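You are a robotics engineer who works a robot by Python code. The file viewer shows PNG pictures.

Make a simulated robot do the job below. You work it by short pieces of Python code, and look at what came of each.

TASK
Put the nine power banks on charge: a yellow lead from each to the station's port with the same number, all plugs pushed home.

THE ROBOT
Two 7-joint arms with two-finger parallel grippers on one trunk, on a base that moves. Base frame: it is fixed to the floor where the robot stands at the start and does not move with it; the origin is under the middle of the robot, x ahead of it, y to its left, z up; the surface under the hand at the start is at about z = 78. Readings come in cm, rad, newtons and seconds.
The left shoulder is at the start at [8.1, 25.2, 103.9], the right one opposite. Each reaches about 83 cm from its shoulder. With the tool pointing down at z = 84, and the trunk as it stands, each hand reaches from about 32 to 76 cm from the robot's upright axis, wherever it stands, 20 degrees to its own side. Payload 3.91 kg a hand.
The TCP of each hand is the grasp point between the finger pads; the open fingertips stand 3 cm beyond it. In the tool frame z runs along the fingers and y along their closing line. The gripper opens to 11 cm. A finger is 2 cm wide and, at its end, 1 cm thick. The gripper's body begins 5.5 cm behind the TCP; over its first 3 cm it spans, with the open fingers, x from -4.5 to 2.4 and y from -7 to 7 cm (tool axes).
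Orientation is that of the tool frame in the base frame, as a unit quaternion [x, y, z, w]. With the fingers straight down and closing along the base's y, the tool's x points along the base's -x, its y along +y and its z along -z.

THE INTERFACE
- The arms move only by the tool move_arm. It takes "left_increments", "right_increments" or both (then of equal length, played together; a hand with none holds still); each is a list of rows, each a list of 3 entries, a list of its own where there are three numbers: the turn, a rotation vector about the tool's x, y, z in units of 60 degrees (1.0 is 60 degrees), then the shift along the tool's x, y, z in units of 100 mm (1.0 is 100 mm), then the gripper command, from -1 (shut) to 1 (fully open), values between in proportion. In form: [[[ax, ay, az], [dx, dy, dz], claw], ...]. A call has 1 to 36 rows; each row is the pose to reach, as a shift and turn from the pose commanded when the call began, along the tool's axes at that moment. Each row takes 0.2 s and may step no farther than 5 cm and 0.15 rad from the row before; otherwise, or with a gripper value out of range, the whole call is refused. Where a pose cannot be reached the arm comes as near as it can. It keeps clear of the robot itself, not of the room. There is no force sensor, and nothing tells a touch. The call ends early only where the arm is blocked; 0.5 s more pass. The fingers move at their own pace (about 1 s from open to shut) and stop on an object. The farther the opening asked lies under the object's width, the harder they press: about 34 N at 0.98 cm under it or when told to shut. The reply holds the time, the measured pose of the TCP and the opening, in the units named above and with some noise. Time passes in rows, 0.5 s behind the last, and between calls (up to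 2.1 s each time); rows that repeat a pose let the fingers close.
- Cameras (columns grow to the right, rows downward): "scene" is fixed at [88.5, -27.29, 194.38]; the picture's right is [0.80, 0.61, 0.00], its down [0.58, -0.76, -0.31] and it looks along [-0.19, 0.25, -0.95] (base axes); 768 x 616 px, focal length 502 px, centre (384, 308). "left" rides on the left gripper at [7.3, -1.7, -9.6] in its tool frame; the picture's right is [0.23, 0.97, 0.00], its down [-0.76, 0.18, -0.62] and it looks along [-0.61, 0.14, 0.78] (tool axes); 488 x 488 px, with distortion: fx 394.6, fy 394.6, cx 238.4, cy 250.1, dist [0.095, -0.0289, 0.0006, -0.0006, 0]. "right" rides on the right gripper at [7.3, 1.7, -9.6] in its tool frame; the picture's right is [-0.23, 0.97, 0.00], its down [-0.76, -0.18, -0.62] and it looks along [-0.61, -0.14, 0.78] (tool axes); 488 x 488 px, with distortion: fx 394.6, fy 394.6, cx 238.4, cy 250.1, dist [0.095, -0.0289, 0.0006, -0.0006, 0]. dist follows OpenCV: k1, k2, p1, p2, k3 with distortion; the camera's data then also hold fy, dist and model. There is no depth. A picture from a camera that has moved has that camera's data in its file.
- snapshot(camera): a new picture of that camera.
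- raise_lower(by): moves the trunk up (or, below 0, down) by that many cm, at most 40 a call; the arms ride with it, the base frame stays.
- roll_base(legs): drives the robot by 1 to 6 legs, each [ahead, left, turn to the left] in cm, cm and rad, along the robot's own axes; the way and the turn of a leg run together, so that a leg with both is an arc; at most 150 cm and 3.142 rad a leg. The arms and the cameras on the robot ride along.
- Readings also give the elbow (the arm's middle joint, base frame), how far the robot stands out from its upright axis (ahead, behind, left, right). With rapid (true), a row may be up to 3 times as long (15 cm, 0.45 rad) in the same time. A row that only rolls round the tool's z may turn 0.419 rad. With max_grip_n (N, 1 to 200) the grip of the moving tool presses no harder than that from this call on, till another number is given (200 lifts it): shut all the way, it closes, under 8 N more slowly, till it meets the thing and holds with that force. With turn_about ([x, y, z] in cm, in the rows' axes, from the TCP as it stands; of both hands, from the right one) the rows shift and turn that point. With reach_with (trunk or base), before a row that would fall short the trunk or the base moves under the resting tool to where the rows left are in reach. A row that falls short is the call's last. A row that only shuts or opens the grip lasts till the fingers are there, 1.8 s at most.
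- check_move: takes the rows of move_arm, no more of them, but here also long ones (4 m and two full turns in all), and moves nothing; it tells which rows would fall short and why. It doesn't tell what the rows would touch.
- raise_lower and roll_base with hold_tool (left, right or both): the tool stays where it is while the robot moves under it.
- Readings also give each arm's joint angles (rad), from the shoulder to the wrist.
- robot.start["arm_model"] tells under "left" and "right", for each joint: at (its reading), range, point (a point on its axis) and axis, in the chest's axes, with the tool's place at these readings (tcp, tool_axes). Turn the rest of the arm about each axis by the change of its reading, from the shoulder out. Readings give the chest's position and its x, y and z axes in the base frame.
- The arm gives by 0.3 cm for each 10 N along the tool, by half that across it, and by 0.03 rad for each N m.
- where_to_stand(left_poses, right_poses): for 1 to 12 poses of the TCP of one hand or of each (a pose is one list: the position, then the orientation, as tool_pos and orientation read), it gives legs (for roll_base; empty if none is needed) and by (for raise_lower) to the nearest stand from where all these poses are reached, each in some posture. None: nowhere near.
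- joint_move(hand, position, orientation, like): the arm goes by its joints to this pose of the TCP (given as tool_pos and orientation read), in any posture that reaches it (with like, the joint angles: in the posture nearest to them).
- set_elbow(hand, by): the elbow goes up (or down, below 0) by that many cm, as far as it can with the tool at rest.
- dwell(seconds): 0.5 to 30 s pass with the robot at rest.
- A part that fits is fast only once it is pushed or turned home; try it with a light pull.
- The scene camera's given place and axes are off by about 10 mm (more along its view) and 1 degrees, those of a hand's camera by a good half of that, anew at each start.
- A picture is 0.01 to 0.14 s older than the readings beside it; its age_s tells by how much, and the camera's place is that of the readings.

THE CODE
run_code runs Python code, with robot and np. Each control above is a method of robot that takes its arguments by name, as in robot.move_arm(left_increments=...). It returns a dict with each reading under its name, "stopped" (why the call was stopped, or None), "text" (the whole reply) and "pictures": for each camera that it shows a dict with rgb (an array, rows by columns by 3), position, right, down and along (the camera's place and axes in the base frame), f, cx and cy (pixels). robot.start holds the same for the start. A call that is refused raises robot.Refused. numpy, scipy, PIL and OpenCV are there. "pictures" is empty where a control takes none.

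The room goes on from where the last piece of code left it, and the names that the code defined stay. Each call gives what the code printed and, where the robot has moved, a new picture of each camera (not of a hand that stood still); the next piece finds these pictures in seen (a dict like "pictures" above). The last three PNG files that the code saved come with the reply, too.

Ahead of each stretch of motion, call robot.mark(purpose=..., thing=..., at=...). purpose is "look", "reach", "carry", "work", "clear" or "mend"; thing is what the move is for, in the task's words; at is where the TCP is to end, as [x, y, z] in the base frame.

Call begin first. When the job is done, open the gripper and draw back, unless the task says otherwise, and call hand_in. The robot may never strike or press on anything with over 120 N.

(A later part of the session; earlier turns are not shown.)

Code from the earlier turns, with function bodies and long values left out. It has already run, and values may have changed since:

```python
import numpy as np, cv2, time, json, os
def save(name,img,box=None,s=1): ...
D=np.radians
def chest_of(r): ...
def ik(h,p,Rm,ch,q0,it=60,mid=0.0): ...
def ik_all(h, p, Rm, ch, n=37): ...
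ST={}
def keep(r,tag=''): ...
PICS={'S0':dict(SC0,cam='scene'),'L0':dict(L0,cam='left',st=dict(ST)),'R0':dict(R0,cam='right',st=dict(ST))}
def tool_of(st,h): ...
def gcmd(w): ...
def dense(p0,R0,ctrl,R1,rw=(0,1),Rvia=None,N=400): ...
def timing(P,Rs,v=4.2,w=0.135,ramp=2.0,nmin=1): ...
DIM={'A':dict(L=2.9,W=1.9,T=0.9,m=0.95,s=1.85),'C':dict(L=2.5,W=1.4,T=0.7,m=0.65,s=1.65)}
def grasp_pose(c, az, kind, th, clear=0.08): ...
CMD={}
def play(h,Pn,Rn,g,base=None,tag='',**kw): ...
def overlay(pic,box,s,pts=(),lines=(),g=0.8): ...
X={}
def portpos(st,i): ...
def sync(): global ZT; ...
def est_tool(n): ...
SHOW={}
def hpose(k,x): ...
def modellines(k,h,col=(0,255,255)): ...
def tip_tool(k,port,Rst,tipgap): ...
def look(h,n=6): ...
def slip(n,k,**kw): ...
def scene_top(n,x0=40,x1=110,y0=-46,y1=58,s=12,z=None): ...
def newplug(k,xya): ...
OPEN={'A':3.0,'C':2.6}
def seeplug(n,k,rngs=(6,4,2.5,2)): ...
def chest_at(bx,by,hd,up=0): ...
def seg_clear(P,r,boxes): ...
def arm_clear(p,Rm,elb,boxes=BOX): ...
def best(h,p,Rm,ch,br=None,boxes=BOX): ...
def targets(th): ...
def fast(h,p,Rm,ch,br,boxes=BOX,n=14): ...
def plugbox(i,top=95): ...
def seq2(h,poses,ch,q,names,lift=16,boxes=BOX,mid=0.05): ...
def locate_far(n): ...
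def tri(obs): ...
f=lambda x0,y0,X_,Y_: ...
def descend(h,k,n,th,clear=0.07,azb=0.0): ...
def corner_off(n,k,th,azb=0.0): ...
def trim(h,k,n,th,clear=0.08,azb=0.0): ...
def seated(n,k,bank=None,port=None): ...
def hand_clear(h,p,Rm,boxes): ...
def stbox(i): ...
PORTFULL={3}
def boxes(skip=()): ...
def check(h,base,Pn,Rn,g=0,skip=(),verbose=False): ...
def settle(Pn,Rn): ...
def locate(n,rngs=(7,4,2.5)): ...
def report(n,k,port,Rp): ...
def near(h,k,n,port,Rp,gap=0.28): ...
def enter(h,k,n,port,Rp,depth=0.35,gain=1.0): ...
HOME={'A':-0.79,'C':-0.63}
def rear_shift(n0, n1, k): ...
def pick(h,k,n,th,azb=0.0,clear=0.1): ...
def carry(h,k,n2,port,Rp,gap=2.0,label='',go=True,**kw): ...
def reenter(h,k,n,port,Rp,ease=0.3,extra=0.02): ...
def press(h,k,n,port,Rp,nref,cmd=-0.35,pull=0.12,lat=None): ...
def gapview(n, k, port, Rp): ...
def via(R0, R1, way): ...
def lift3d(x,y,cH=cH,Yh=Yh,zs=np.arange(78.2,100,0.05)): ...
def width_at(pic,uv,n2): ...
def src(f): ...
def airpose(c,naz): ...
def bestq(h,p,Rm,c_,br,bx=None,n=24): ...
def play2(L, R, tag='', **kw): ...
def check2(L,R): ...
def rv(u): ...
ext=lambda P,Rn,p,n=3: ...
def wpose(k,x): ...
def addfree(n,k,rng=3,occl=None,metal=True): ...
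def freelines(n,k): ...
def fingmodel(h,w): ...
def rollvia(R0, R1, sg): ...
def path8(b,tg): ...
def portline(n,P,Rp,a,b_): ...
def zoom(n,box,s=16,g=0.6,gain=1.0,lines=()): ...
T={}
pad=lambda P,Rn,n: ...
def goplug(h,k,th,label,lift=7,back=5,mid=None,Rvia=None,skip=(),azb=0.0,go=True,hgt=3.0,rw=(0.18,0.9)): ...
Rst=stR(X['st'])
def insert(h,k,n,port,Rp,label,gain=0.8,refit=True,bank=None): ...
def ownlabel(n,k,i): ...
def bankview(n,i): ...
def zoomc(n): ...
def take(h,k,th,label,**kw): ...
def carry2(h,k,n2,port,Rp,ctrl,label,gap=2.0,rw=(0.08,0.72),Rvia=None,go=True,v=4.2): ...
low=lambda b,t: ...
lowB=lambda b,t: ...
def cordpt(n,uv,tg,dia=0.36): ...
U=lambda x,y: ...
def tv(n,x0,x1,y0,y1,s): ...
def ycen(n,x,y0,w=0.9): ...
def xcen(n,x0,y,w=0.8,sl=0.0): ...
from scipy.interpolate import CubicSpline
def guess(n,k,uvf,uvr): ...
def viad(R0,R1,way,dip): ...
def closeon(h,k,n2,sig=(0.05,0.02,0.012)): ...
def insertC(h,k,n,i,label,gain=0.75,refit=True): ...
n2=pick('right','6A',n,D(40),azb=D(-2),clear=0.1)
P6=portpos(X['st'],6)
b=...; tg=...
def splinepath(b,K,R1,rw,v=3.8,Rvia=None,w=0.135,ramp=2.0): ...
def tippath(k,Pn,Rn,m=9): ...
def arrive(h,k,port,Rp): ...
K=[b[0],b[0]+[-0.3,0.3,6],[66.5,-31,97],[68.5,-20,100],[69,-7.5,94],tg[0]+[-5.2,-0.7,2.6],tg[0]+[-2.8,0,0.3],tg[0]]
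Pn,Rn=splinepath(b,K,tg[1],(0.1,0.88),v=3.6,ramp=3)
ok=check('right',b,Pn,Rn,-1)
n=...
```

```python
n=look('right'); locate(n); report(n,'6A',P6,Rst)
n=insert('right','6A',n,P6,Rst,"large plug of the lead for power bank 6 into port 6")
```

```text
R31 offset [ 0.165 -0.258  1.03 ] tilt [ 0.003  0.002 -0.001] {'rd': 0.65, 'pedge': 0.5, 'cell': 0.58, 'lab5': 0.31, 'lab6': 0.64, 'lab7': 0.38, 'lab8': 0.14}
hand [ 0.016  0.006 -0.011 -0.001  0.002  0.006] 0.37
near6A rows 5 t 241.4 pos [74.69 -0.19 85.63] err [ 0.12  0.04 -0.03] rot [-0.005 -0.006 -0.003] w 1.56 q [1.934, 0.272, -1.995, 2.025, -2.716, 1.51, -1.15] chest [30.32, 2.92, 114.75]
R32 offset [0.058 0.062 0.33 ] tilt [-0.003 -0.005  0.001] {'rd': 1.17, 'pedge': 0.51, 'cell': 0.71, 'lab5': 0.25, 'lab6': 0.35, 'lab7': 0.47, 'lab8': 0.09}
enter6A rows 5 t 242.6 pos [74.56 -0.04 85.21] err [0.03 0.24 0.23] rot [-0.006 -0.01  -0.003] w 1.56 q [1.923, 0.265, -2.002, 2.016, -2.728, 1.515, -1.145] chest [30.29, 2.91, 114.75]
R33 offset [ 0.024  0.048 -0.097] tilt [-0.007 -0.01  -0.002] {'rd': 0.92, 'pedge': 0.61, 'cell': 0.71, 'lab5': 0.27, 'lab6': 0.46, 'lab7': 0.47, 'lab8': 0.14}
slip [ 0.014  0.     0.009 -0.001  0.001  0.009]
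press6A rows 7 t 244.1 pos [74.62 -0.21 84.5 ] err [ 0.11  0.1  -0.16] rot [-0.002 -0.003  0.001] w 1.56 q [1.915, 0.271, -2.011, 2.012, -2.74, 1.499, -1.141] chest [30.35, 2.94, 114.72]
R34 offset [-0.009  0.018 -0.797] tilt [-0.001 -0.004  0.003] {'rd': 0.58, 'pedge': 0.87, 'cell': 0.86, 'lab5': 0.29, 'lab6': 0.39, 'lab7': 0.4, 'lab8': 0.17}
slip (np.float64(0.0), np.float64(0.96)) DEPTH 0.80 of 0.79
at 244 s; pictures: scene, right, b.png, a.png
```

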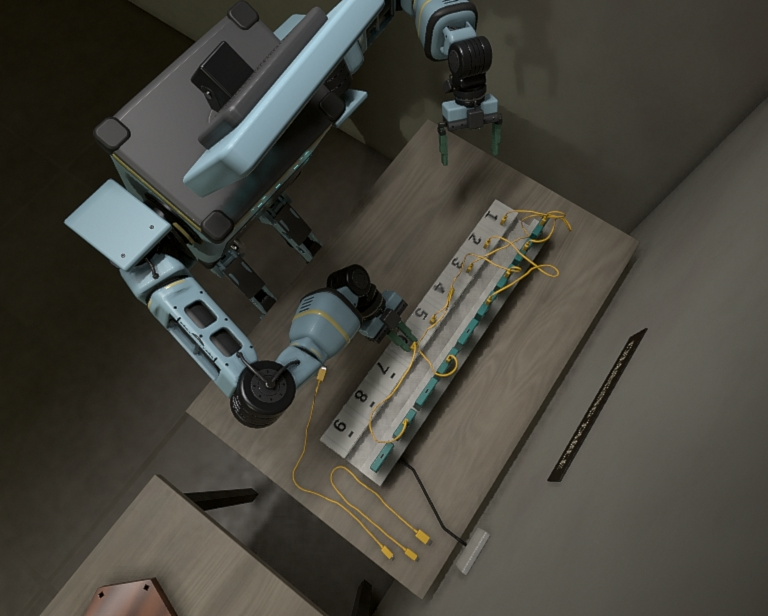

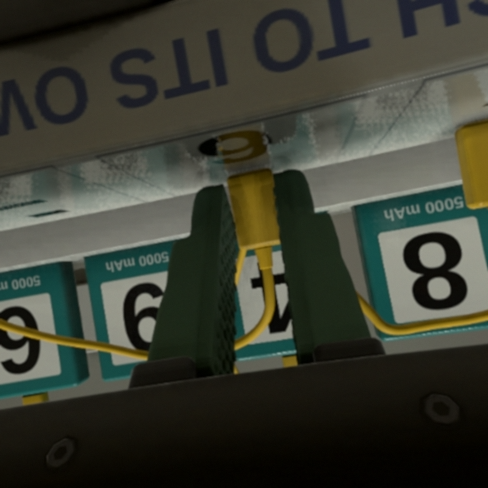

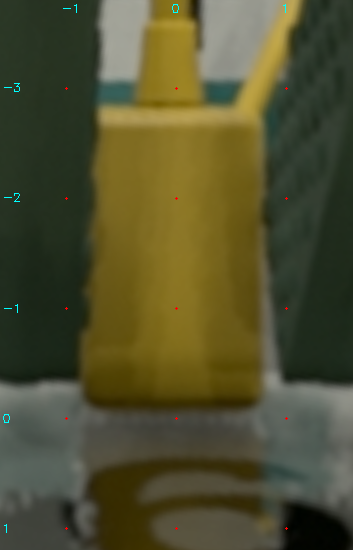

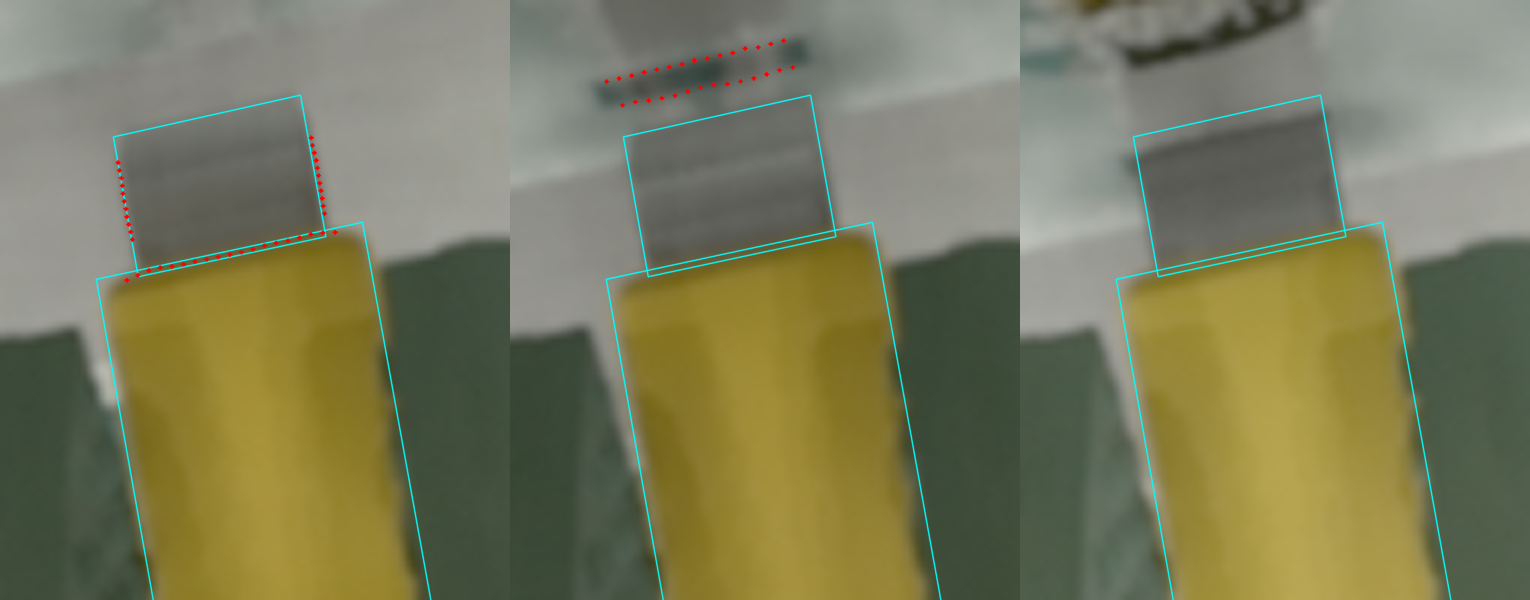

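```python
PORTFULL.add(6); seated(n,'6A',port=6)
def reachto(h,k,th,azb,K,Rv,rw=(0.12,0.92),back=4.5,hgt=3.0,skip=(),w=0.147,v=4.2):
    sync(); pg,Rg=grasp_pose(X['p'+k][:2],X['p'+k][2]+azb,k[1],th,0); b=CMD[h]; p0,R0=b
    Pn,Rn=splinepath(b,[p0,p0-back*R0[:,2]]+[np.array(q,float) for q in K]+[pg+[0,0,hgt+4],pg+[0,0,hgt]],Rg,rw,v=v,Rvia=Rv(R0,Rg) if Rv else None,w=w,ramp=1.5)
    Pn=np.vstack([p0,Pn[:-1]]); Rn=np.concatenate([R0[None],Rn[:-1]]); g=gcmd(OPEN[k[1]])
    ok=check(h,b,Pn,Rn,g,skip=skip); return ok,b,Pn,Rn,g,pg
for sg in(1,-1):
    r=reachto('right','7A',D(40),D(10),[[71,-12,96],[80,-31,100],[94,-34,95]],lambda a,b:rollvia(a,b,sg),skip=[('P',6)])
```

```text
rows 27 sim err 0.00 margins [0.89 0.67 0.55 0.04 0.13 0.34 1.86] end q [ 1.71  0.62 -1.41  0.92 -1.89  0.69  0.2 ] elbow [ 59. -40. 105.]
 clear arm 4.8 (row 26) hand 4.4 (row 26) tips [0, 0, 2, 5, 8, 9, 10, 10, 9, 9, 9, 8, 8, 7, 7, 7, 7, 7, 7, 7, 8, 9, 10, 8, 5, 4, 2]
  every row is in reach
rows 28 sim err 91.24 margins [0.   0.67 0.   0.04 0.13 0.36 0.  ] end q [ 1.92  0.61 -1.9   0.92 -1.57  0.52 -3.  ] elbow [ 60. -39. 110.]
 clear arm 4.8 (row 27) hand 4.4 (row 27) tips [0, 0, 2, 5, 8, 9, 10, 10, 9, 9, 9, 8, 8, 8, 7, 7, 7, 7, 7, 7, 7, 8, 9, 10, 8, 6, 4, 2]
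  right hand would fall short: row 14, 15, 16, 17, 18, 19, 20, 21, 22, 23, 24, 25, 26 (row 14: joint 3, 7 at its end (1 is at the shoulder); short by 1.2 cm and 0.087 rad; another posture of the arm reaches the last pose; with reach_with the robot looks for a place from which the rows are in reach)
at 244 s; pictures: scene
```

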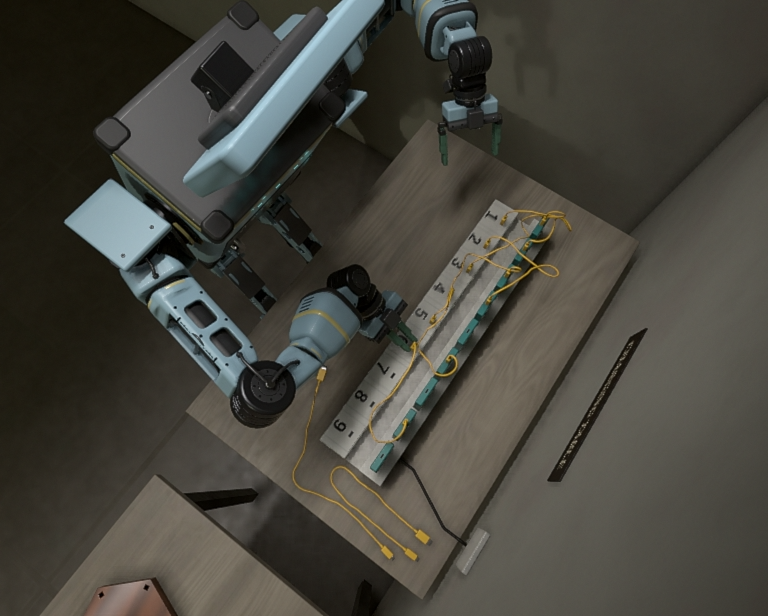

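```python
ok,b,Pn,Rn,g,pg=reachto('right','7A',D(40),D(10),[[71.5,-12,96],[78,-31,100],[93,-35,96]],lambda a,b:rollvia(a,b,1),skip=[('P',6)])
if ok:
    robot.mark(purpose='reach',thing="large plug of the lead for power bank 9",at=[float(v) for v in pg])
    play('right',Pn,Rn,g,base=b,tag='pre7A'); print(ST['right_elbow'])
    n=look('right'); seeplug(n,'7A',rngs=(9,6,4,2.5,2)); save('a.png',overlay(PICS[n],(180,130,340,330),4,[(SHOW['plug',n],(255,0,0))]))
    ns=look('scene',4); save('b.png',scene_top(ns,65,115,-48,-8,20))
```

```text
rows 27 sim err 0.00 margins [0.88 0.67 0.55 0.05 0.13 0.35 1.86] end q [ 1.71  0.63 -1.43  0.92 -1.88  0.69  0.2 ] elbow [ 59. -40. 105.]
 clear arm 4.8 (row 26) hand 4.4 (row 26) tips [0, 0, 2, 5, 8, 9, 10, 9, 9, 9, 9, 9, 8, 8, 7, 7, 7, 8, 8, 8, 9, 10, 10, 8, 5, 4, 2]
  every row is in reach
pre7A rows 27 t 250.2 pos [100.88 -31.9   84.18] err [-0.04 -0.01  0.04] rot [ 0.    -0.002 -0.001] w 3.04 q [1.714, 0.625, -1.426, 0.923, -1.885, 0.686, 0.206] chest [30.32, 2.93, 114.74]
[59.38, -39.49, 105.31]
R35 7A [102.642 -31.618] az -0.9 74 {'rd': 0.8, 'plug': 0.42}
at 250 s; pictures: scene, right, a.png, b.png
```

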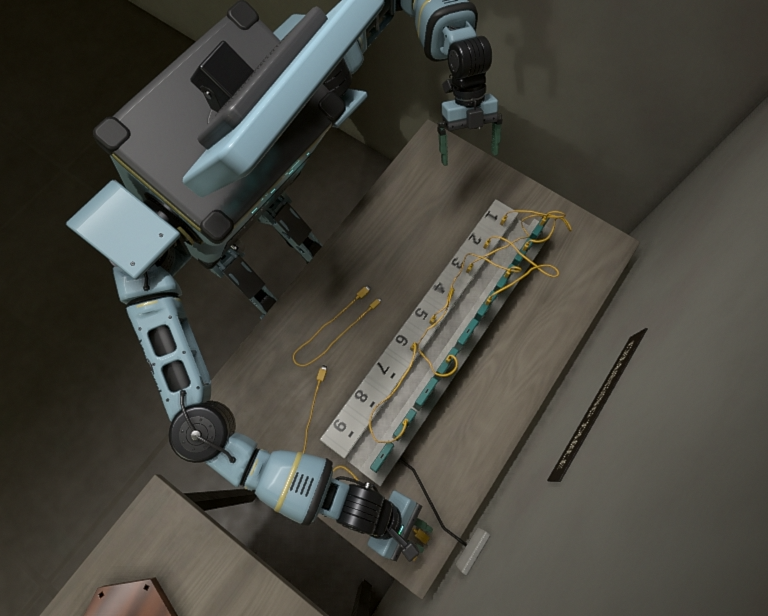

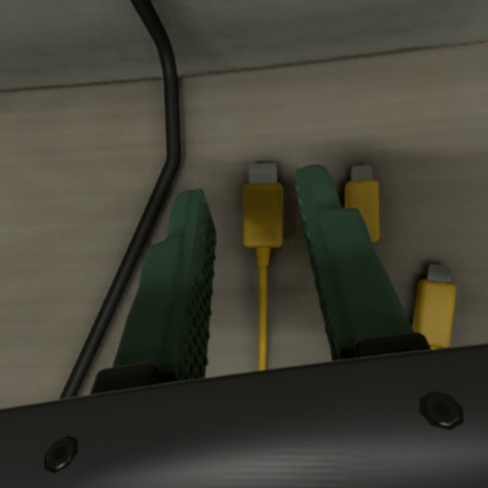

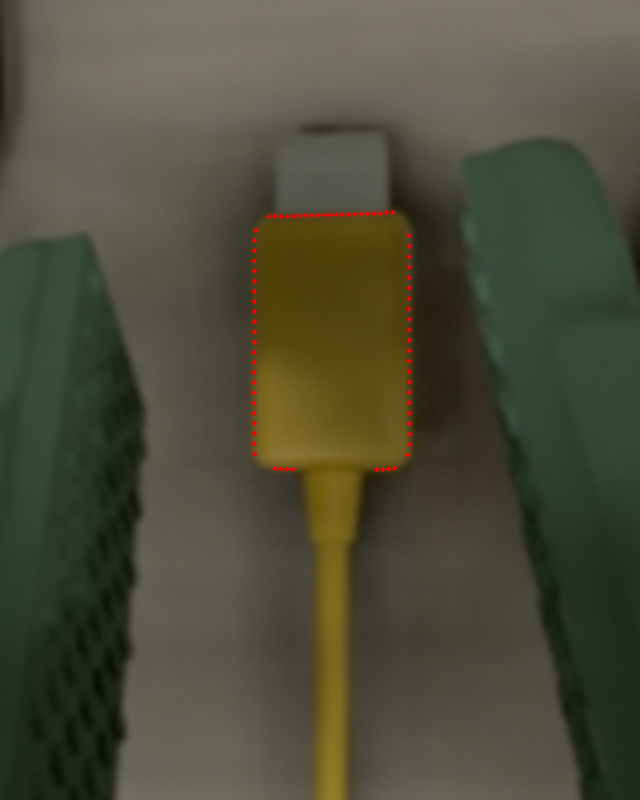

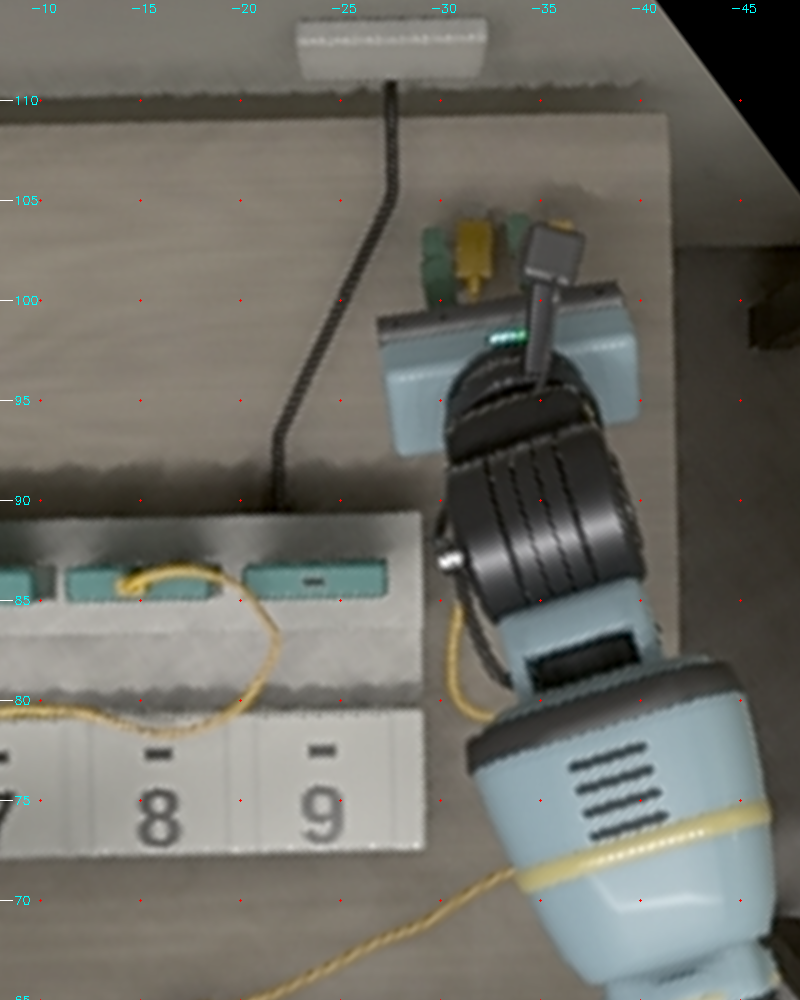

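```python
n2=pick('right','7A',n,D(40),azb=D(7),clear=0.12)
P9=portpos(X['st'],9)
if 'h7A' in X and 1.45<ST['right_width']<1.7:
    b=est_tool(n2); tg=tip_tool('7A',P9,Rst,2.0)
    K=[b[0],b[0]+[-1,-0.3,5],[94,-34,94],[84,-33,98],[76.5,-28.5,96],tg[0]+[-0.3,-0.6,3.2],tg[0]]
    Pn,Rn=splinepath(b,K,tg[1],(0.1,0.9),Rvia=rollvia(b[1],tg[1],-1),w=0.145); ok=check('right',b,Pn,Rn,-1); tippath('7A',Pn,Rn,30)
```

```text
down7A rows 6 t 251.7 pos [100.96 -31.76  81.42] err [0.05 0.04 0.16] rot [ 0.001 -0.001  0.002] w 3.04 q [1.674, 0.583, -1.436, 0.859, -1.93, 0.639, 0.265] chest [30.33, 2.92, 114.73]
R36 7A [102.642 -31.617] az -0.8 90 {'rd': 0.73, 'plug': 0.55}
corner off (along, across, up) [ 0.053 -0.054  0.154] rot [-0.    -0.001  0.001] elbow [59.57, -38.13, 103.65]
shut7A t 252.3 w 1.56 [100.93, -31.71, 81.44]
raw in-hand [-0.441 -0.06   3.169] [ 0.001 -0.    -0.123]
in hand [ 0.037 -0.011  0.041 -0.001 -0.007  0.003] [-0.386  0.011  3.162] {'hand': 0.98}
rows 27 sim err 1.74 margins [0.94 1.   0.75 0.16 0.   0.87 1.36] end q [ 1.75  1.13 -1.77  2.29 -2.86  1.12 -1.6 ] elbow [ 48. -51. 108.]
 clear arm 2.8 (row 0) hand 3.0 (row 4) tips [0, 3, 6, 8, 9, 10, 9, 9, 8, 8, 8, 7, 7, 6, 6, 6, 5, 5, 4, 4, 5, 5, 6, 5, 3, 2, 2]
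  every row is in reach
[[104.8, -31.5, 79.5], [104.3, -31.6, 82.3], [103.3, -31.8, 85.1], [102.2, -32.1, 87.0], [101.0, -32.3, 88.5], [99.8, -32.5, 89.7], [98.5, -32.7, 90.7], [97.2, -32.8, 91.6], [95.9, -32.8, 92.3], [94.6, -32.7, 92.9], [93.3, -32.7, 93.4], [91.9, -32.5, 93.8], [90.5, -32.3, 94.1], [89.1, -32.1, 94.3], [87.7, -31.8, 94.5], [86.3, -31.4, 94.5], [84.9, -31.0, 94.4], [83.5, -30.5, 94.2], [82.1, -29.9, 93.8], [80.8, -29.2, 93.3], [79.6, -28.4, 92.5], [78.6, -27.4, 91.4], [77.8, -26.2, 89.7], [77.4, -24.9, 87.1], [77.6, -24.3, 84.4], [77.7, -24.2, 83.5], [77.7, -24.2, 83.5]]
at 252 s; pictures: scene, right, c.png
```

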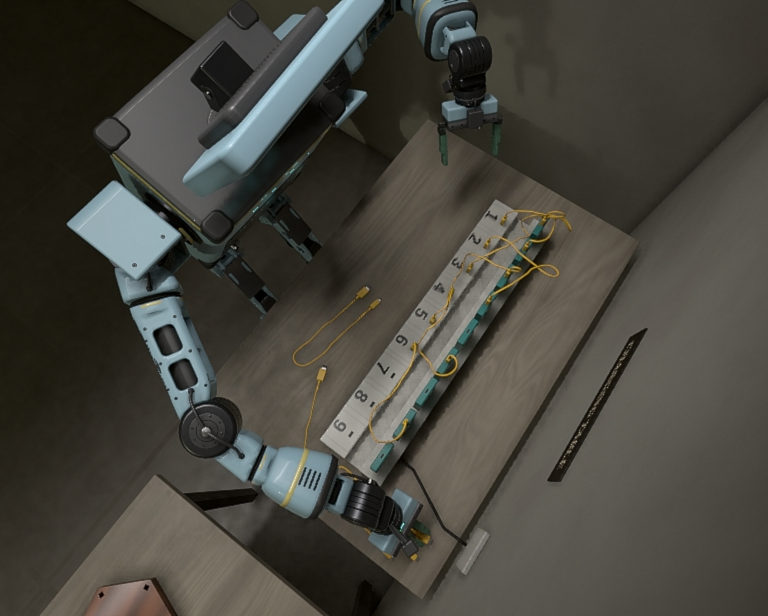

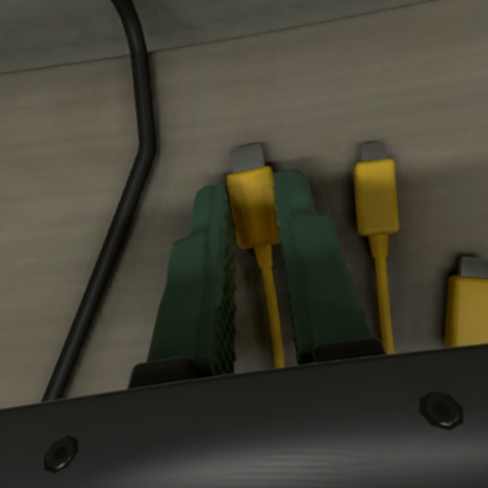

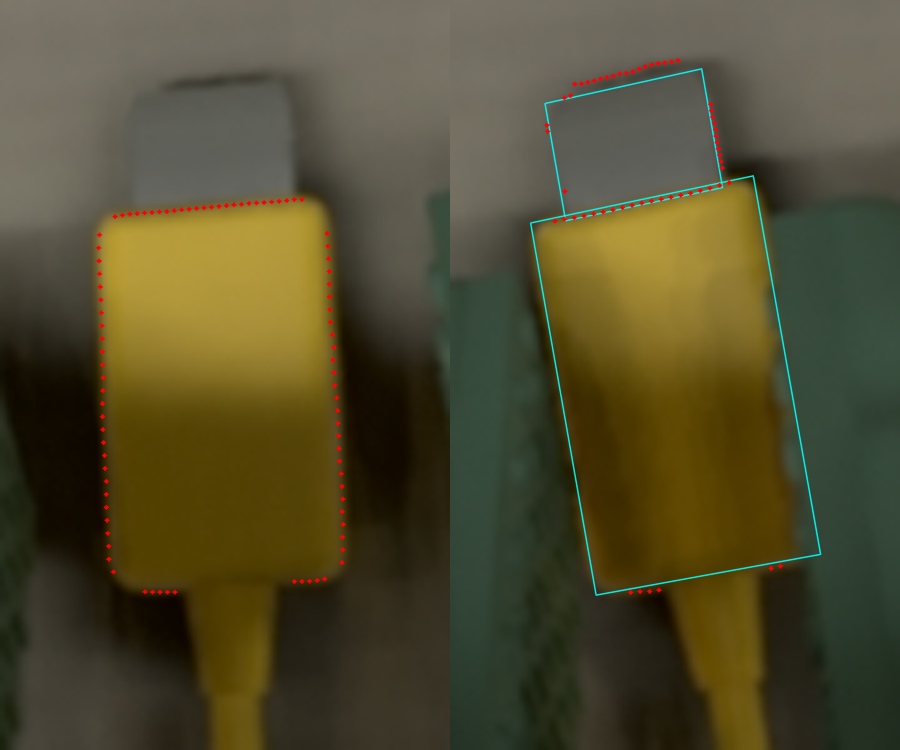

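```python
ch=chest_of(ST)
for x in sorted([x for x in ik_all('right',tg[0]-[0,0,2.5],tg[1],ch,24) if x[0][5]>0 and x[0][2]<0.3],key=lambda x:x[2][2]): print(x[0].round(2),round(x[1].min(),2),x[2].round(0))
robot.mark(purpose='carry',thing="large plug of the lead for power bank 9 to port 9",at=[float(v) for v in tg[0]-[0,0,2.8]])
play('right',Pn,Rn,-1,base=b,tag='carry7A'); print(ST['right_elbow']); n=arrive('right','7A',P9,Rst)
```

```text
carry7A rows 27 t 258.1 pos [ 74.8  -24.25  88.85] err [-0.26 -0.01  1.44] rot [-0.002 -0.001 -0.001] w 1.56 q [1.693, 1.15, -1.672, 2.32, -2.864, 1.152, -1.655] chest [30.31, 2.91, 114.76]
[46.88, -51.49, 108.16]
([34, 44, 77, 3], [5])
slip [-0.011  0.     0.009  0.     0.001 -0.004]
R38 offset [-0.328 -0.048  3.45 ] tilt [-0.004 -0.001  0.001] {'rd': 1.13, 'pedge': 0.25, 'cell': 0.67, 'lab8': 0.16, 'lab9': 0.22, 'bpe9': 2.49}
at 258 s; pictures: scene, right, a.png
```

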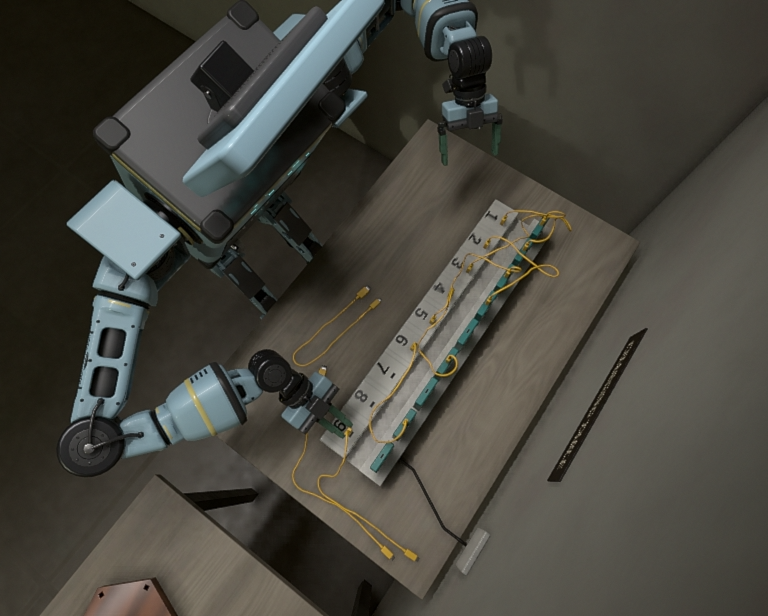

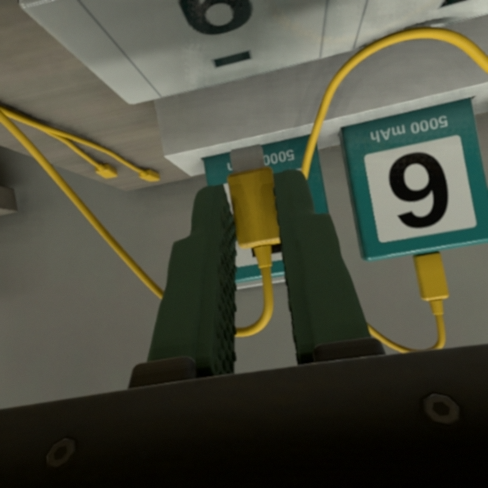

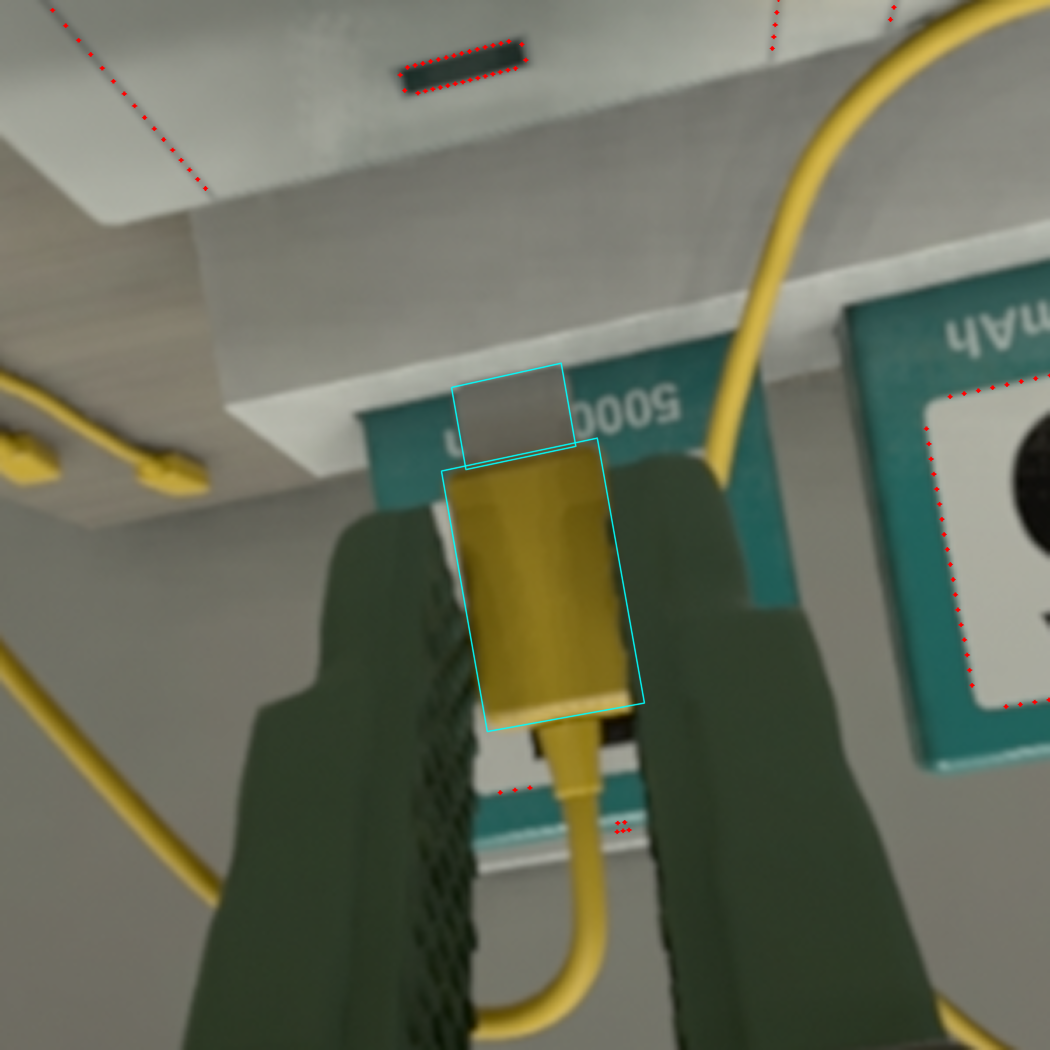

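```python
print(ST['text'][:400])
pf,Rf=tip_tool('7A',P9,Rst,-1.5); bx_,by_,hd_=ST['robot x, y, heading']
for x in sorted([x for x in ik_all('right',pf,Rf,ch,24) if x[0][5]>0],key=lambda x:x[2][2]): print(x[0].round(2),round(x[1].min(),2),x[2].round(0))
def negq5(p,Rm,c_):
    o=[x for x in ik_all('right',p,Rm,c_,36) if x[0][5]>0 and x[0][4]<0 and x[0][2]<0]
    if not o: return None
    x=max(o,key=lambda x:x[1].min()); return round(x[1].min(),2),x[0].round(2).tolist(),x[2].round(0).tolist()
for bb in[(bx_,by_,0,10),(bx_,by_,0,5),(bx_,by_,0,0),(bx_,by_,0,-5),(bx_-5,by_,0,10),(bx_-5,by_,0,0)]:
    c_=chest_at(*bb); print(bb,'P9',negq5(pf,Rf,c_))
    for nm,(p,Rm) in[('7C',grasp_pose(X['p7C'][:2],X['p7C'][2],'C',D(50),0.1)),('5C',grasp_pose(X['p5C'][:2],X['p5C'][2],'C',D(50),0.1)),('4A',T['4A']),('P8',T['P8']),('P7',T['P7']),('B9',T['B9'])]: print('     ',nm,bestq('right',p,Rm,c_,1))
```

```text
time_s: 258.1
left_tool_pos: [62.0, 42.07, 98.24]
left_orientation: [0.33, 0.908, -0.087, 0.242]
left_width: 10.97
left_joint angles: [2.478, 1.855, -1.909, 2.36, 1.637, -1.204, -0.176]
left_elbow: [27.05, 61.22, 110.11]
right_tool_pos: [74.8, -24.25, 88.85]
right_orientation: [-0.008, 0.905, 0.004, 0.426]
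right_width: 1.56
right_joint angles: [1.693, 1.15, -1.672, 2.32, -2.864, 1.152, -1.655]
rig
(25.79, 2.55, 0, 10) P9 None
      7C (np.float64(3.0), [1.95, 0.59, -2.23, 0.92, -2.18, 0.19, 1.16], [60.0, -39.0, 110.0], 16)
      5C (np.float64(3.5), [2.03, 0.7, -2.29, 1.17, -2.62, 0.38, 1.68], [58.0, -42.0, 112.0], 13)
      4A (np.float64(4.7), [1.57, 0.69, -1.82, 2.2, -2.53, 0.53, 0.41], [56.0, -42.0, 101.0], 14)
      P8 (np.float64(3.4), [2.19, 0.69, -2.25, 2.17, -2.63, 1.12, -1.25], [59.0, -42.0, 116.0], 7)
      P7 (np.float64(5.0), [2.19, 0.42, -2.22, 2.09, -2.53, 1.2, -1.11], [63.0, -34.0, 117.0], 8)
      B9 (np.float64(8.2), [2.1, 0.96, -1.82, 1.97, -2.3, 1.05, -1.9], [53.0, -48.0, 115.0], 13)
(25.79, 2.55, 0, 5) P9 None
      7C (np.float64(3.0), [2.17, 0.66, -2.31, 1.12, -2.24, 0.26, 1.25], [60.0, -41.0, 109.0], 16)
      5C (np.float64(3.5), [2.17, 0.81, -2.22, 1.34, -2.5, 0.48, 1.5], [57.0, -45.0, 109.0], 13)
      4A (np.float64(2.7), [1.83, 0.69, -1.92, 2.34, -2.58, 0.57, 0.63], [59.0, -42.0, 101.0], 7)
      P8 (np.float64(3.6), [2.37, 0.73, -2.23, 2.28, -2.51, 1.16, -1.29], [59.0, -43.0, 115.0], 10)
      P7 (np.float64(4.8), [2.33, 0.47, -2.15, 2.19, -2.42, 1.26, -1.16], [63.0, -35.0, 115.0], 11)
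      B9 (np.float64(7.3), [2.48, 0.94, -2.07, 2.03, -2.15, 1.0, -1.85], [53.0, -48.0, 116.0], 13)
(25.79, 2.55, 0, 0) P9 (np.float64(0.08), [2.57, 1.06, -2.39, 2.43, -2.77, 1.11, -1.36], [51.0, -51.0, 110.0])
      7C (np.float64(3.0), [2.32, 0.76, -2.25, 1.27, -2.15, 0.38, 1.1], [60.0, -44.0, 107.0], 12)
      5C (np.float64(3.5), [2.4, 0.85, -2.33, 1.47, -2.41, 0.52, 1.45], [57.0, -46.0, 108.0], 10)
      4A (np.float64(0.9), [2.22, 0.61, -2.11, 2.45, -2.7, 0.53, 1.01], [63.0, -40.0, 105.0], 0)
      P8 (np.float64(2.4), [2.66, 0.7, -2.32, 2.36, -2.36, 1.11, -1.25], [58.0, -42.0, 116.0], 10)
      P7 (np.float64(3.7), [2.67, 0.39, -2.27, 2.27, -2.25, 1.13, -1.06], [62.0, -33.0, 118.0], 12)
      B9 (np.float64(6.7), [2.51, 1.0, -1.88, 2.07, -2.04, 1.15, -1.96], [53.0, -49.0, 111.0], 11)
(25.79, 2.55, 0, -5) P9 (np.float64(0.0), [2.87, 1.07, -2.47, 2.51, -2.59, 1.1, -1.4], [50.0, -51.0, 109.0])
      7C (np.float64(3.0), [2.54, 0.79, -2.34, 1.38, -2.05, 0.42, 1.06], [59.0, -45.0, 106.0], 9)
      5C (np.float64(3.5), [2.54, 0.93, -2.27, 1.57, -2.28, 0.62, 1.29], [56.0, -48.0, 105.0], 9)
      4A None
      P8 (np.float64(1.6), [2.83, 0.75, -2.25, 2.41, -2.18, 1.14, -1.34], [57.0, -44.0, 113.0], 8)
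      P7 (np.float64(2.9), [2.68, 0.52, -2.04, 2.32, -2.12, 1.29, -1.23], [63.0, -37.0, 112.0], 8)
      B9 (np.float64(6.5), [2.52, 1.02, -1.67, 2.08, -1.95, 1.3, -2.04], [54.0, -49.0, 105.0], 8)
(20.79, 2.55, 0, 10) P9 None
      7C None
      5C (np.float64(3.5), [1.92, 0.55, -2.21, 0.81, -2.14, 0.27, 1.2], [56.0, -38.0, 109.0], 14)
      4A (np.float64(6.8), [1.74, 0.64, -1.93, 2.06, -2.37, 0.38, 0.36], [53.0, -40.0, 105.0], 18)
      P8 (np.float64(4.7), [2.19, 0.65, -2.22, 2.0, -2.55, 1.0, -1.35], [54.0, -41.0, 116.0], 9)
      P7 (np.float64(5.5), [2.1, 0.46, -2.09, 1.92, -2.5, 1.14, -1.32], [58.0, -35.0, 114.0], 9)
      B9 (np.float64(9.5), [2.08, 0.86, -1.79, 1.76, -2.23, 0.98, -2.01], [51.0, -46.0, 115.0], 14)
(20.79, 2.55, 0, 0) P9 (np.float64(0.19), [1.93, 1.12, -1.61, 2.26, -2.67, 1.16, -1.75], [46.0, -51.0, 100.0])
      7C (np.float64(3.0), [2.26, 0.58, -2.31, 0.94, -1.6, 0.28, 0.65], [58.0, -39.0, 106.0], 16)
      5C (np.float64(3.5), [2.29, 0.73, -2.23, 1.2, -2.17, 0.46, 1.21], [55.0, -43.0, 106.0], 13)
      4A (np.float64(3.1), [2.26, 0.62, -2.11, 2.3, -2.47, 0.39, 0.8], [57.0, -40.0, 106.0], 8)
      P8 (np.float64(5.0), [2.53, 0.73, -2.17, 2.18, -2.31, 1.09, -1.45], [54.0, -43.0, 113.0], 11)
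      P7 (np.float64(6.2), [2.46, 0.5, -2.07, 2.1, -2.25, 1.2, -1.33], [58.0, -36.0, 112.0], 12)
      B9 (np.float64(9.7), [2.28, 0.92, -1.62, 1.87, -2.06, 1.2, -2.11], [51.0, -47.0, 107.0], 13)
at 258 s; pictures: none, as the robot has not moved
```

```python
ns=look('scene',6)
save('a.png',scene_top(ns,52,110,-46,10,16))
n=look('right'); print(n)
save('b.png',PICS[n]['rgb'] if isinstance(PICS[n],dict) else PICS[n])
```

```text
R39
at 258 s; pictures: a.png, b.png
```

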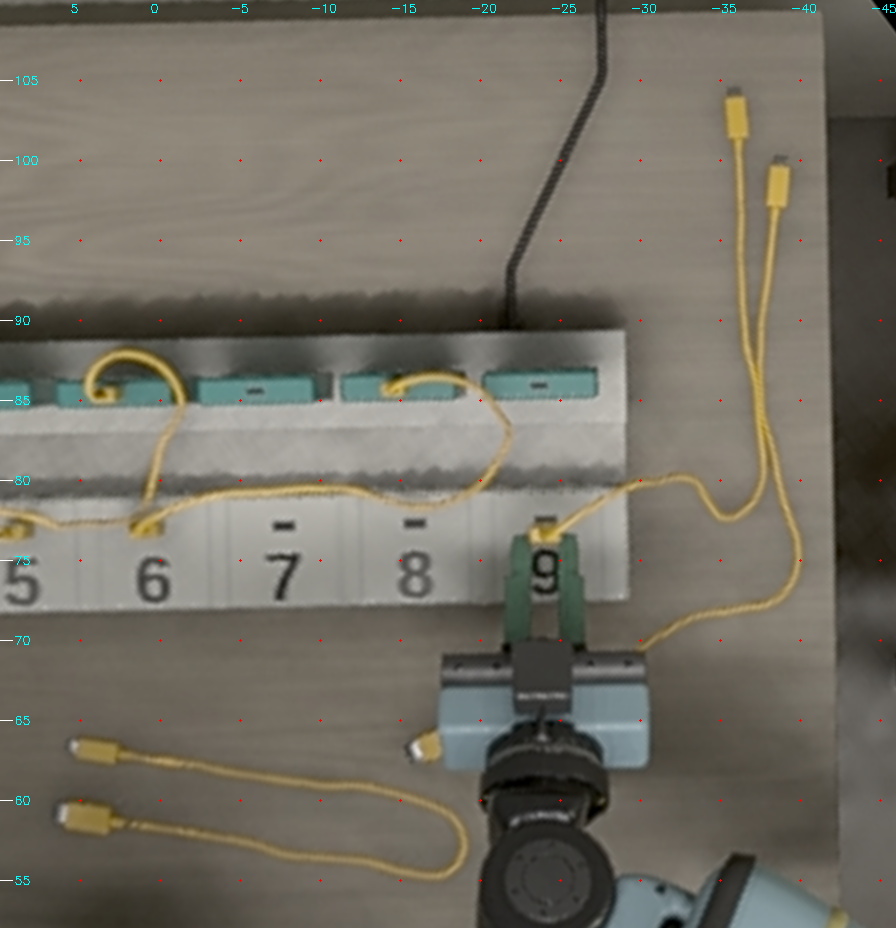

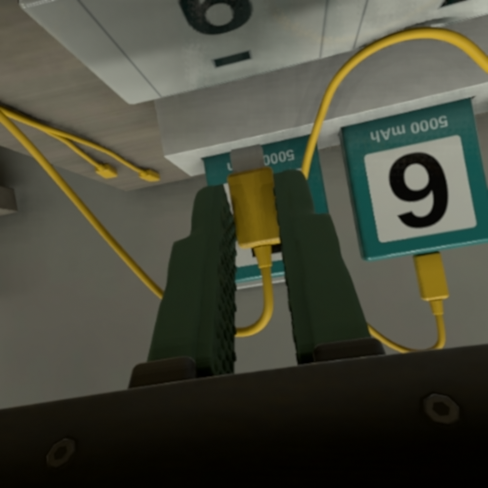

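```python
pl,Rl=tool_of(ST,'left'); print(Rl.round(2))
pts=np.array([[0,5.5,3],[0,-5.5,3],[-4.5,7,-5.5],[-4.5,-7,-5.5],[2.4,7,-5.5],[7.3,-1.7,-9.6]])
print((pl+[-5,0,-10]+pts@Rl.T).round(1))
save('a.png',scene_top(ns,42,110,-5,60,13))
```

```text
[[-0.66  0.64  0.38]
 [ 0.56  0.77 -0.32]
 [-0.5   0.   -0.87]]
[[61.7 45.3 85.6]
 [54.6 36.9 85.6]
 [62.4 46.7 95.3]
 [53.4 35.9 95.2]
 [57.8 50.5 91.8]
 [47.4 47.9 92.9]]
at 258 s; pictures: a.png
```

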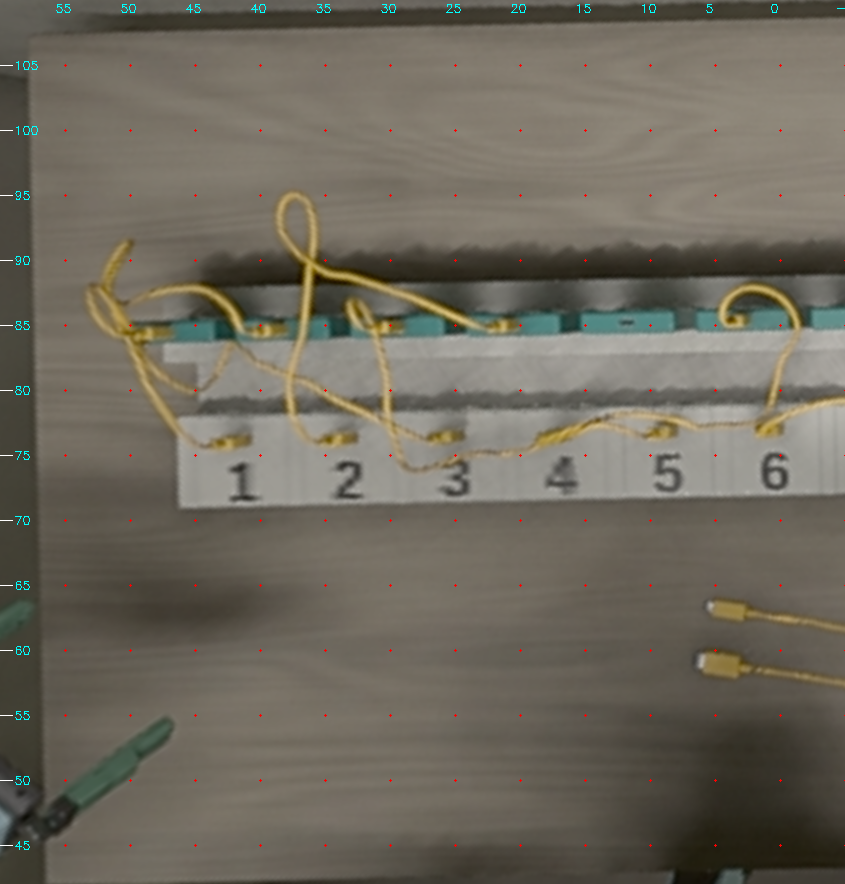

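```python
pr,Rr=tool_of(ST,'right')
for h,(p,Rm) in (('left',(pl,Rl)),('right',(pr,Rr))):
    q=np.array(ST[h+'_joint angles'])
    for bx,up in [(25.8,10),(23.3,10),(20.8,10),(20.8,7),(20.8,4),(20.8,0)]:
        ch=chest_at(bx,2.55,-0.006,up)
        q,err,mg,pts=ik(h,p,Rm,ch,q,it=30,mid=0.02); print(h,bx,up,q.round(2),'err %.2f'%err,'mg',mg.round(2),pts[3].round(0))
    q=np.array(ST[h+'_joint angles'])
    for bx,up in [(25.8,10),(25.8,7),(25.8,4),(25.8,0),(23.3,0),(20.8,0)]:
        ch=chest_at(bx,2.55,-0.006,up)
        q,err,mg,pts=ik(h,p,Rm,ch,q,it=30,mid=0.02); print(h,bx,up,q.round(2),'err %.2f'%err,'mg',mg.round(2),pts[3].round(0))
```

```text
left 25.8 10 [ 2.43  1.84 -1.88  2.33  1.63 -1.17 -0.19] err 0.00 mg [0.54 0.73 0.69 0.18 1.23 0.84 2.81] [ 27.  61. 112.]
left 23.3 10 [ 2.39  1.75 -1.86  2.27  1.64 -1.12 -0.19] err 0.00 mg [0.58 0.82 0.71 0.25 1.22 0.88 2.82] [ 27.  61. 113.]
left 20.8 10 [ 2.35  1.67 -1.84  2.19  1.65 -1.09 -0.19] err 0.00 mg [0.62 0.9  0.73 0.32 1.21 0.91 2.82] [ 27.  61. 114.]
left 20.8 7 [ 2.38  1.68 -1.73  2.21  1.71 -1.18 -0.17] err 0.00 mg [0.59 0.88 0.83 0.31 1.16 0.83 2.83] [ 27.  61. 111.]
left 20.8 4 [ 2.4   1.69 -1.62  2.21  1.76 -1.26 -0.16] err 0.00 mg [0.56 0.88 0.94 0.3  1.1  0.74 2.85] [ 28.  61. 108.]
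left 20.8 0 [ 2.45  1.68 -1.49  2.2   1.84 -1.37 -0.13] err 0.00 mg [0.52 0.89 1.07 0.31 1.02 0.63 2.87] [ 29.  61. 104.]
left 25.8 10 [ 2.43  1.84 -1.88  2.33  1.63 -1.17 -0.19] err 0.00 mg [0.54 0.73 0.69 0.18 1.23 0.84 2.81] [ 27.  61. 112.]
left 25.8 7 [ 2.44  1.84 -1.75  2.35  1.71 -1.24 -0.18] err 0.00 mg [0.53 0.72 0.82 0.17 1.15 0.76 2.82] [ 27.  61. 109.]
left 25.8 4 [ 2.46  1.84 -1.62  2.35  1.79 -1.32 -0.16] err 0.00 mg [0.51 0.73 0.94 0.17 1.07 0.69 2.84] [ 28.  61. 106.]
left 25.8 0 [ 2.49  1.82 -1.46  2.33  1.89 -1.42 -0.13] err 0.00 mg [0.48 0.75 1.1  0.18 0.98 0.58 2.87] [ 29.  61. 103.]
left 23.3 0 [ 2.44  1.75 -1.45  2.27  1.86 -1.39 -0.13] err 0.00 mg [0.53 0.82 1.11 0.25 1.   0.62 2.87] [ 29.  61. 104.]
left 20.8 0 [ 2.39  1.68 -1.44  2.2   1.84 -1.37 -0.13] err 0.00 mg [0.57 0.89 1.13 0.31 1.02 0.64 2.87] [ 29.  61. 105.]
right 25.8 10 [ 1.68  1.12 -1.65  2.29 -2.86  1.15 -1.66] err 0.47 mg [1.28 1.44 0.91 0.22 0.   0.85 1.35] [ 47. -52. 108.]
right 23.3 10 [ 1.7   1.09 -1.63  2.21 -2.83  1.12 -1.69] err 0.00 mg [1.27 1.48 0.93 0.3  0.03 0.89 1.31] [ 46. -51. 108.]
right 20.8 10 [ 1.71  1.05 -1.62  2.13 -2.79  1.08 -1.73] err 0.00 mg [1.26 1.45 0.95 0.39 0.07 0.93 1.28] [ 44. -50. 108.]
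right 20.8 7 [ 1.78  1.08 -1.58  2.19 -2.72  1.13 -1.77] err 0.00 mg [1.19 1.48 0.99 0.32 0.14 0.88 1.24] [ 45. -51. 106.]
right 20.8 4 [ 1.85  1.1  -1.53  2.24 -2.64  1.18 -1.8 ] err 0.00 mg [1.12 1.46 1.03 0.27 0.23 0.83 1.2 ] [ 45. -51. 104.]
right 20.8 0 [ 1.95  1.13 -1.47  2.3  -2.52  1.25 -1.85] err 0.00 mg [1.01 1.44 1.1  0.21 0.34 0.76 1.15] [ 45. -52. 101.]
right 25.8 10 [ 1.68  1.12 -1.65  2.29 -2.86  1.15 -1.66] err 0.47 mg [1.28 1.44 0.91 0.22 0.   0.85 1.35] [ 47. -52. 108.]
right 25.8 7 [ 1.75  1.16 -1.6   2.36 -2.79  1.2  -1.7 ] err 0.00 mg [1.21 1.41 0.96 0.15 0.08 0.81 1.3 ] [ 47. -52. 106.]
right 25.8 4 [ 1.82  1.18 -1.55  2.42 -2.69  1.25 -1.74] err 0.00 mg [1.14 1.38 1.02 0.1  0.17 0.76 1.27] [ 47. -52. 104.]
right 25.8 0 [ 1.93  1.21 -1.47  2.47 -2.56  1.31 -1.78] err 0.00 mg [1.04 1.36 1.09 0.04 0.31 0.69 1.22] [ 48. -53. 101.]
right 23.3 0 [ 1.94  1.17 -1.47  2.39 -2.54  1.28 -1.82] err 0.00 mg [1.03 1.4  1.1  0.12 0.32 0.73 1.19] [ 47. -52. 101.]
right 20.8 0 [ 1.94  1.13 -1.46  2.3  -2.52  1.25 -1.85] err 0.00 mg [1.02 1.44 1.1  0.21 0.34 0.76 1.15] [ 45. -52. 101.]
at 258 s; pictures: none, as the robot has not moved
```

```python
robot.mark(purpose='carry',thing='yellow lead, large plug to port 9',at=[float(v) for v in tip_tool('7A',P9,Rst,HOME['A'])[0]])
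r=keep(robot.roll_base(legs=[[-5,0,0]],hold_tool='both'),'back5'); print(r['text'][:900])
if not r['stopped']:
    r=keep(robot.raise_lower(by=-10,hold_tool='both'),'down10'); print(r['text'][:1200])
for h in('left','right'): CMD[h]=tool_of(ST,h)
n=arrive('right','7A',P9,Rst)
```

```text
time_s: 260.2
left_tool_pos: [61.91, 42.1, 98.28]
left_orientation: [0.33, 0.908, -0.089, 0.242]
left_width: 10.97
left_joint angles: [2.442, 1.686, -1.923, 2.218, 1.648, -1.124, -0.166]
left_elbow: [26.84, 61.73, 112.35]
right_tool_pos: [74.87, -24.18, 88.88]
right_orientation: [-0.008, 0.905, 0.005, 0.426]
right_width: 1.56
right_joint angles: [1.723, 1.073, -1.642, 2.152, -2.782, 1.073, -1.721]
right_elbow: [44.33, -49.87, 107.9]
trunk travel left (down, up): [-40.2, 11.2]
robot x, y, heading: [20.9, 3.3, -0.006]
stands out: [57.2, 29.0, 65.3, 59.7]
chest position: [25.31, 2.95, 114.84]
chest axes: [[0.8943, -0.005, -0.4474], [0.0056, 1.0, 0.0], [0.4474, -0.0025, 0.8943]]
time_s: 262.4
left_tool_pos: [61.9, 42.11, 98.24]
left_orientation: [0.33, 0.908, -0.089, 0.242]
left_width: 10.97
left_joint angles: [2.613, 1.665, -1.627, 2.208, 1.838, -1.395, -0.105]
left_elbow: [28.97, 61.58, 103.83]
right_tool_pos: [74.83, -24.31, 88.91]
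right_orientation: [-0.01, 0.905, 0.005, 0.426]
right_width: 1.56
right_joint angles: [2.0, 1.145, -1.499, 2.3, -2.499, 1.229, -1.855]
right_elbow: [44.75, -51.08, 101.48]
trunk travel left (down, up): [-30.2, 21.2]
robot x, y, heading: [20.88, 3.3, -0.006]
stands out: [57.2, 31.5, 65.2, 60.7]
chest position: [27.27, 3.06, 105.13]
chest axes: [[0.8332, -0.0047, -0.553], [0.0056, 1.0, 0.0], [0.553, -0.0031, 0.8332]]
([33, 41, 77, 4], [6])
slip [-0.011 -0.009  0.01  -0.     0.001 -0.   ]
R40 offset [-0.26  -0.047  3.564] tilt [-0.003 -0.003  0.003] {'rd': 0.98, 'pedge': 0.16, 'cell': 0.64, 'lab8': 0.17, 'lab9': 0.18, 'bpe9': 2.79}
at 262 s; pictures: scene, a.png
```

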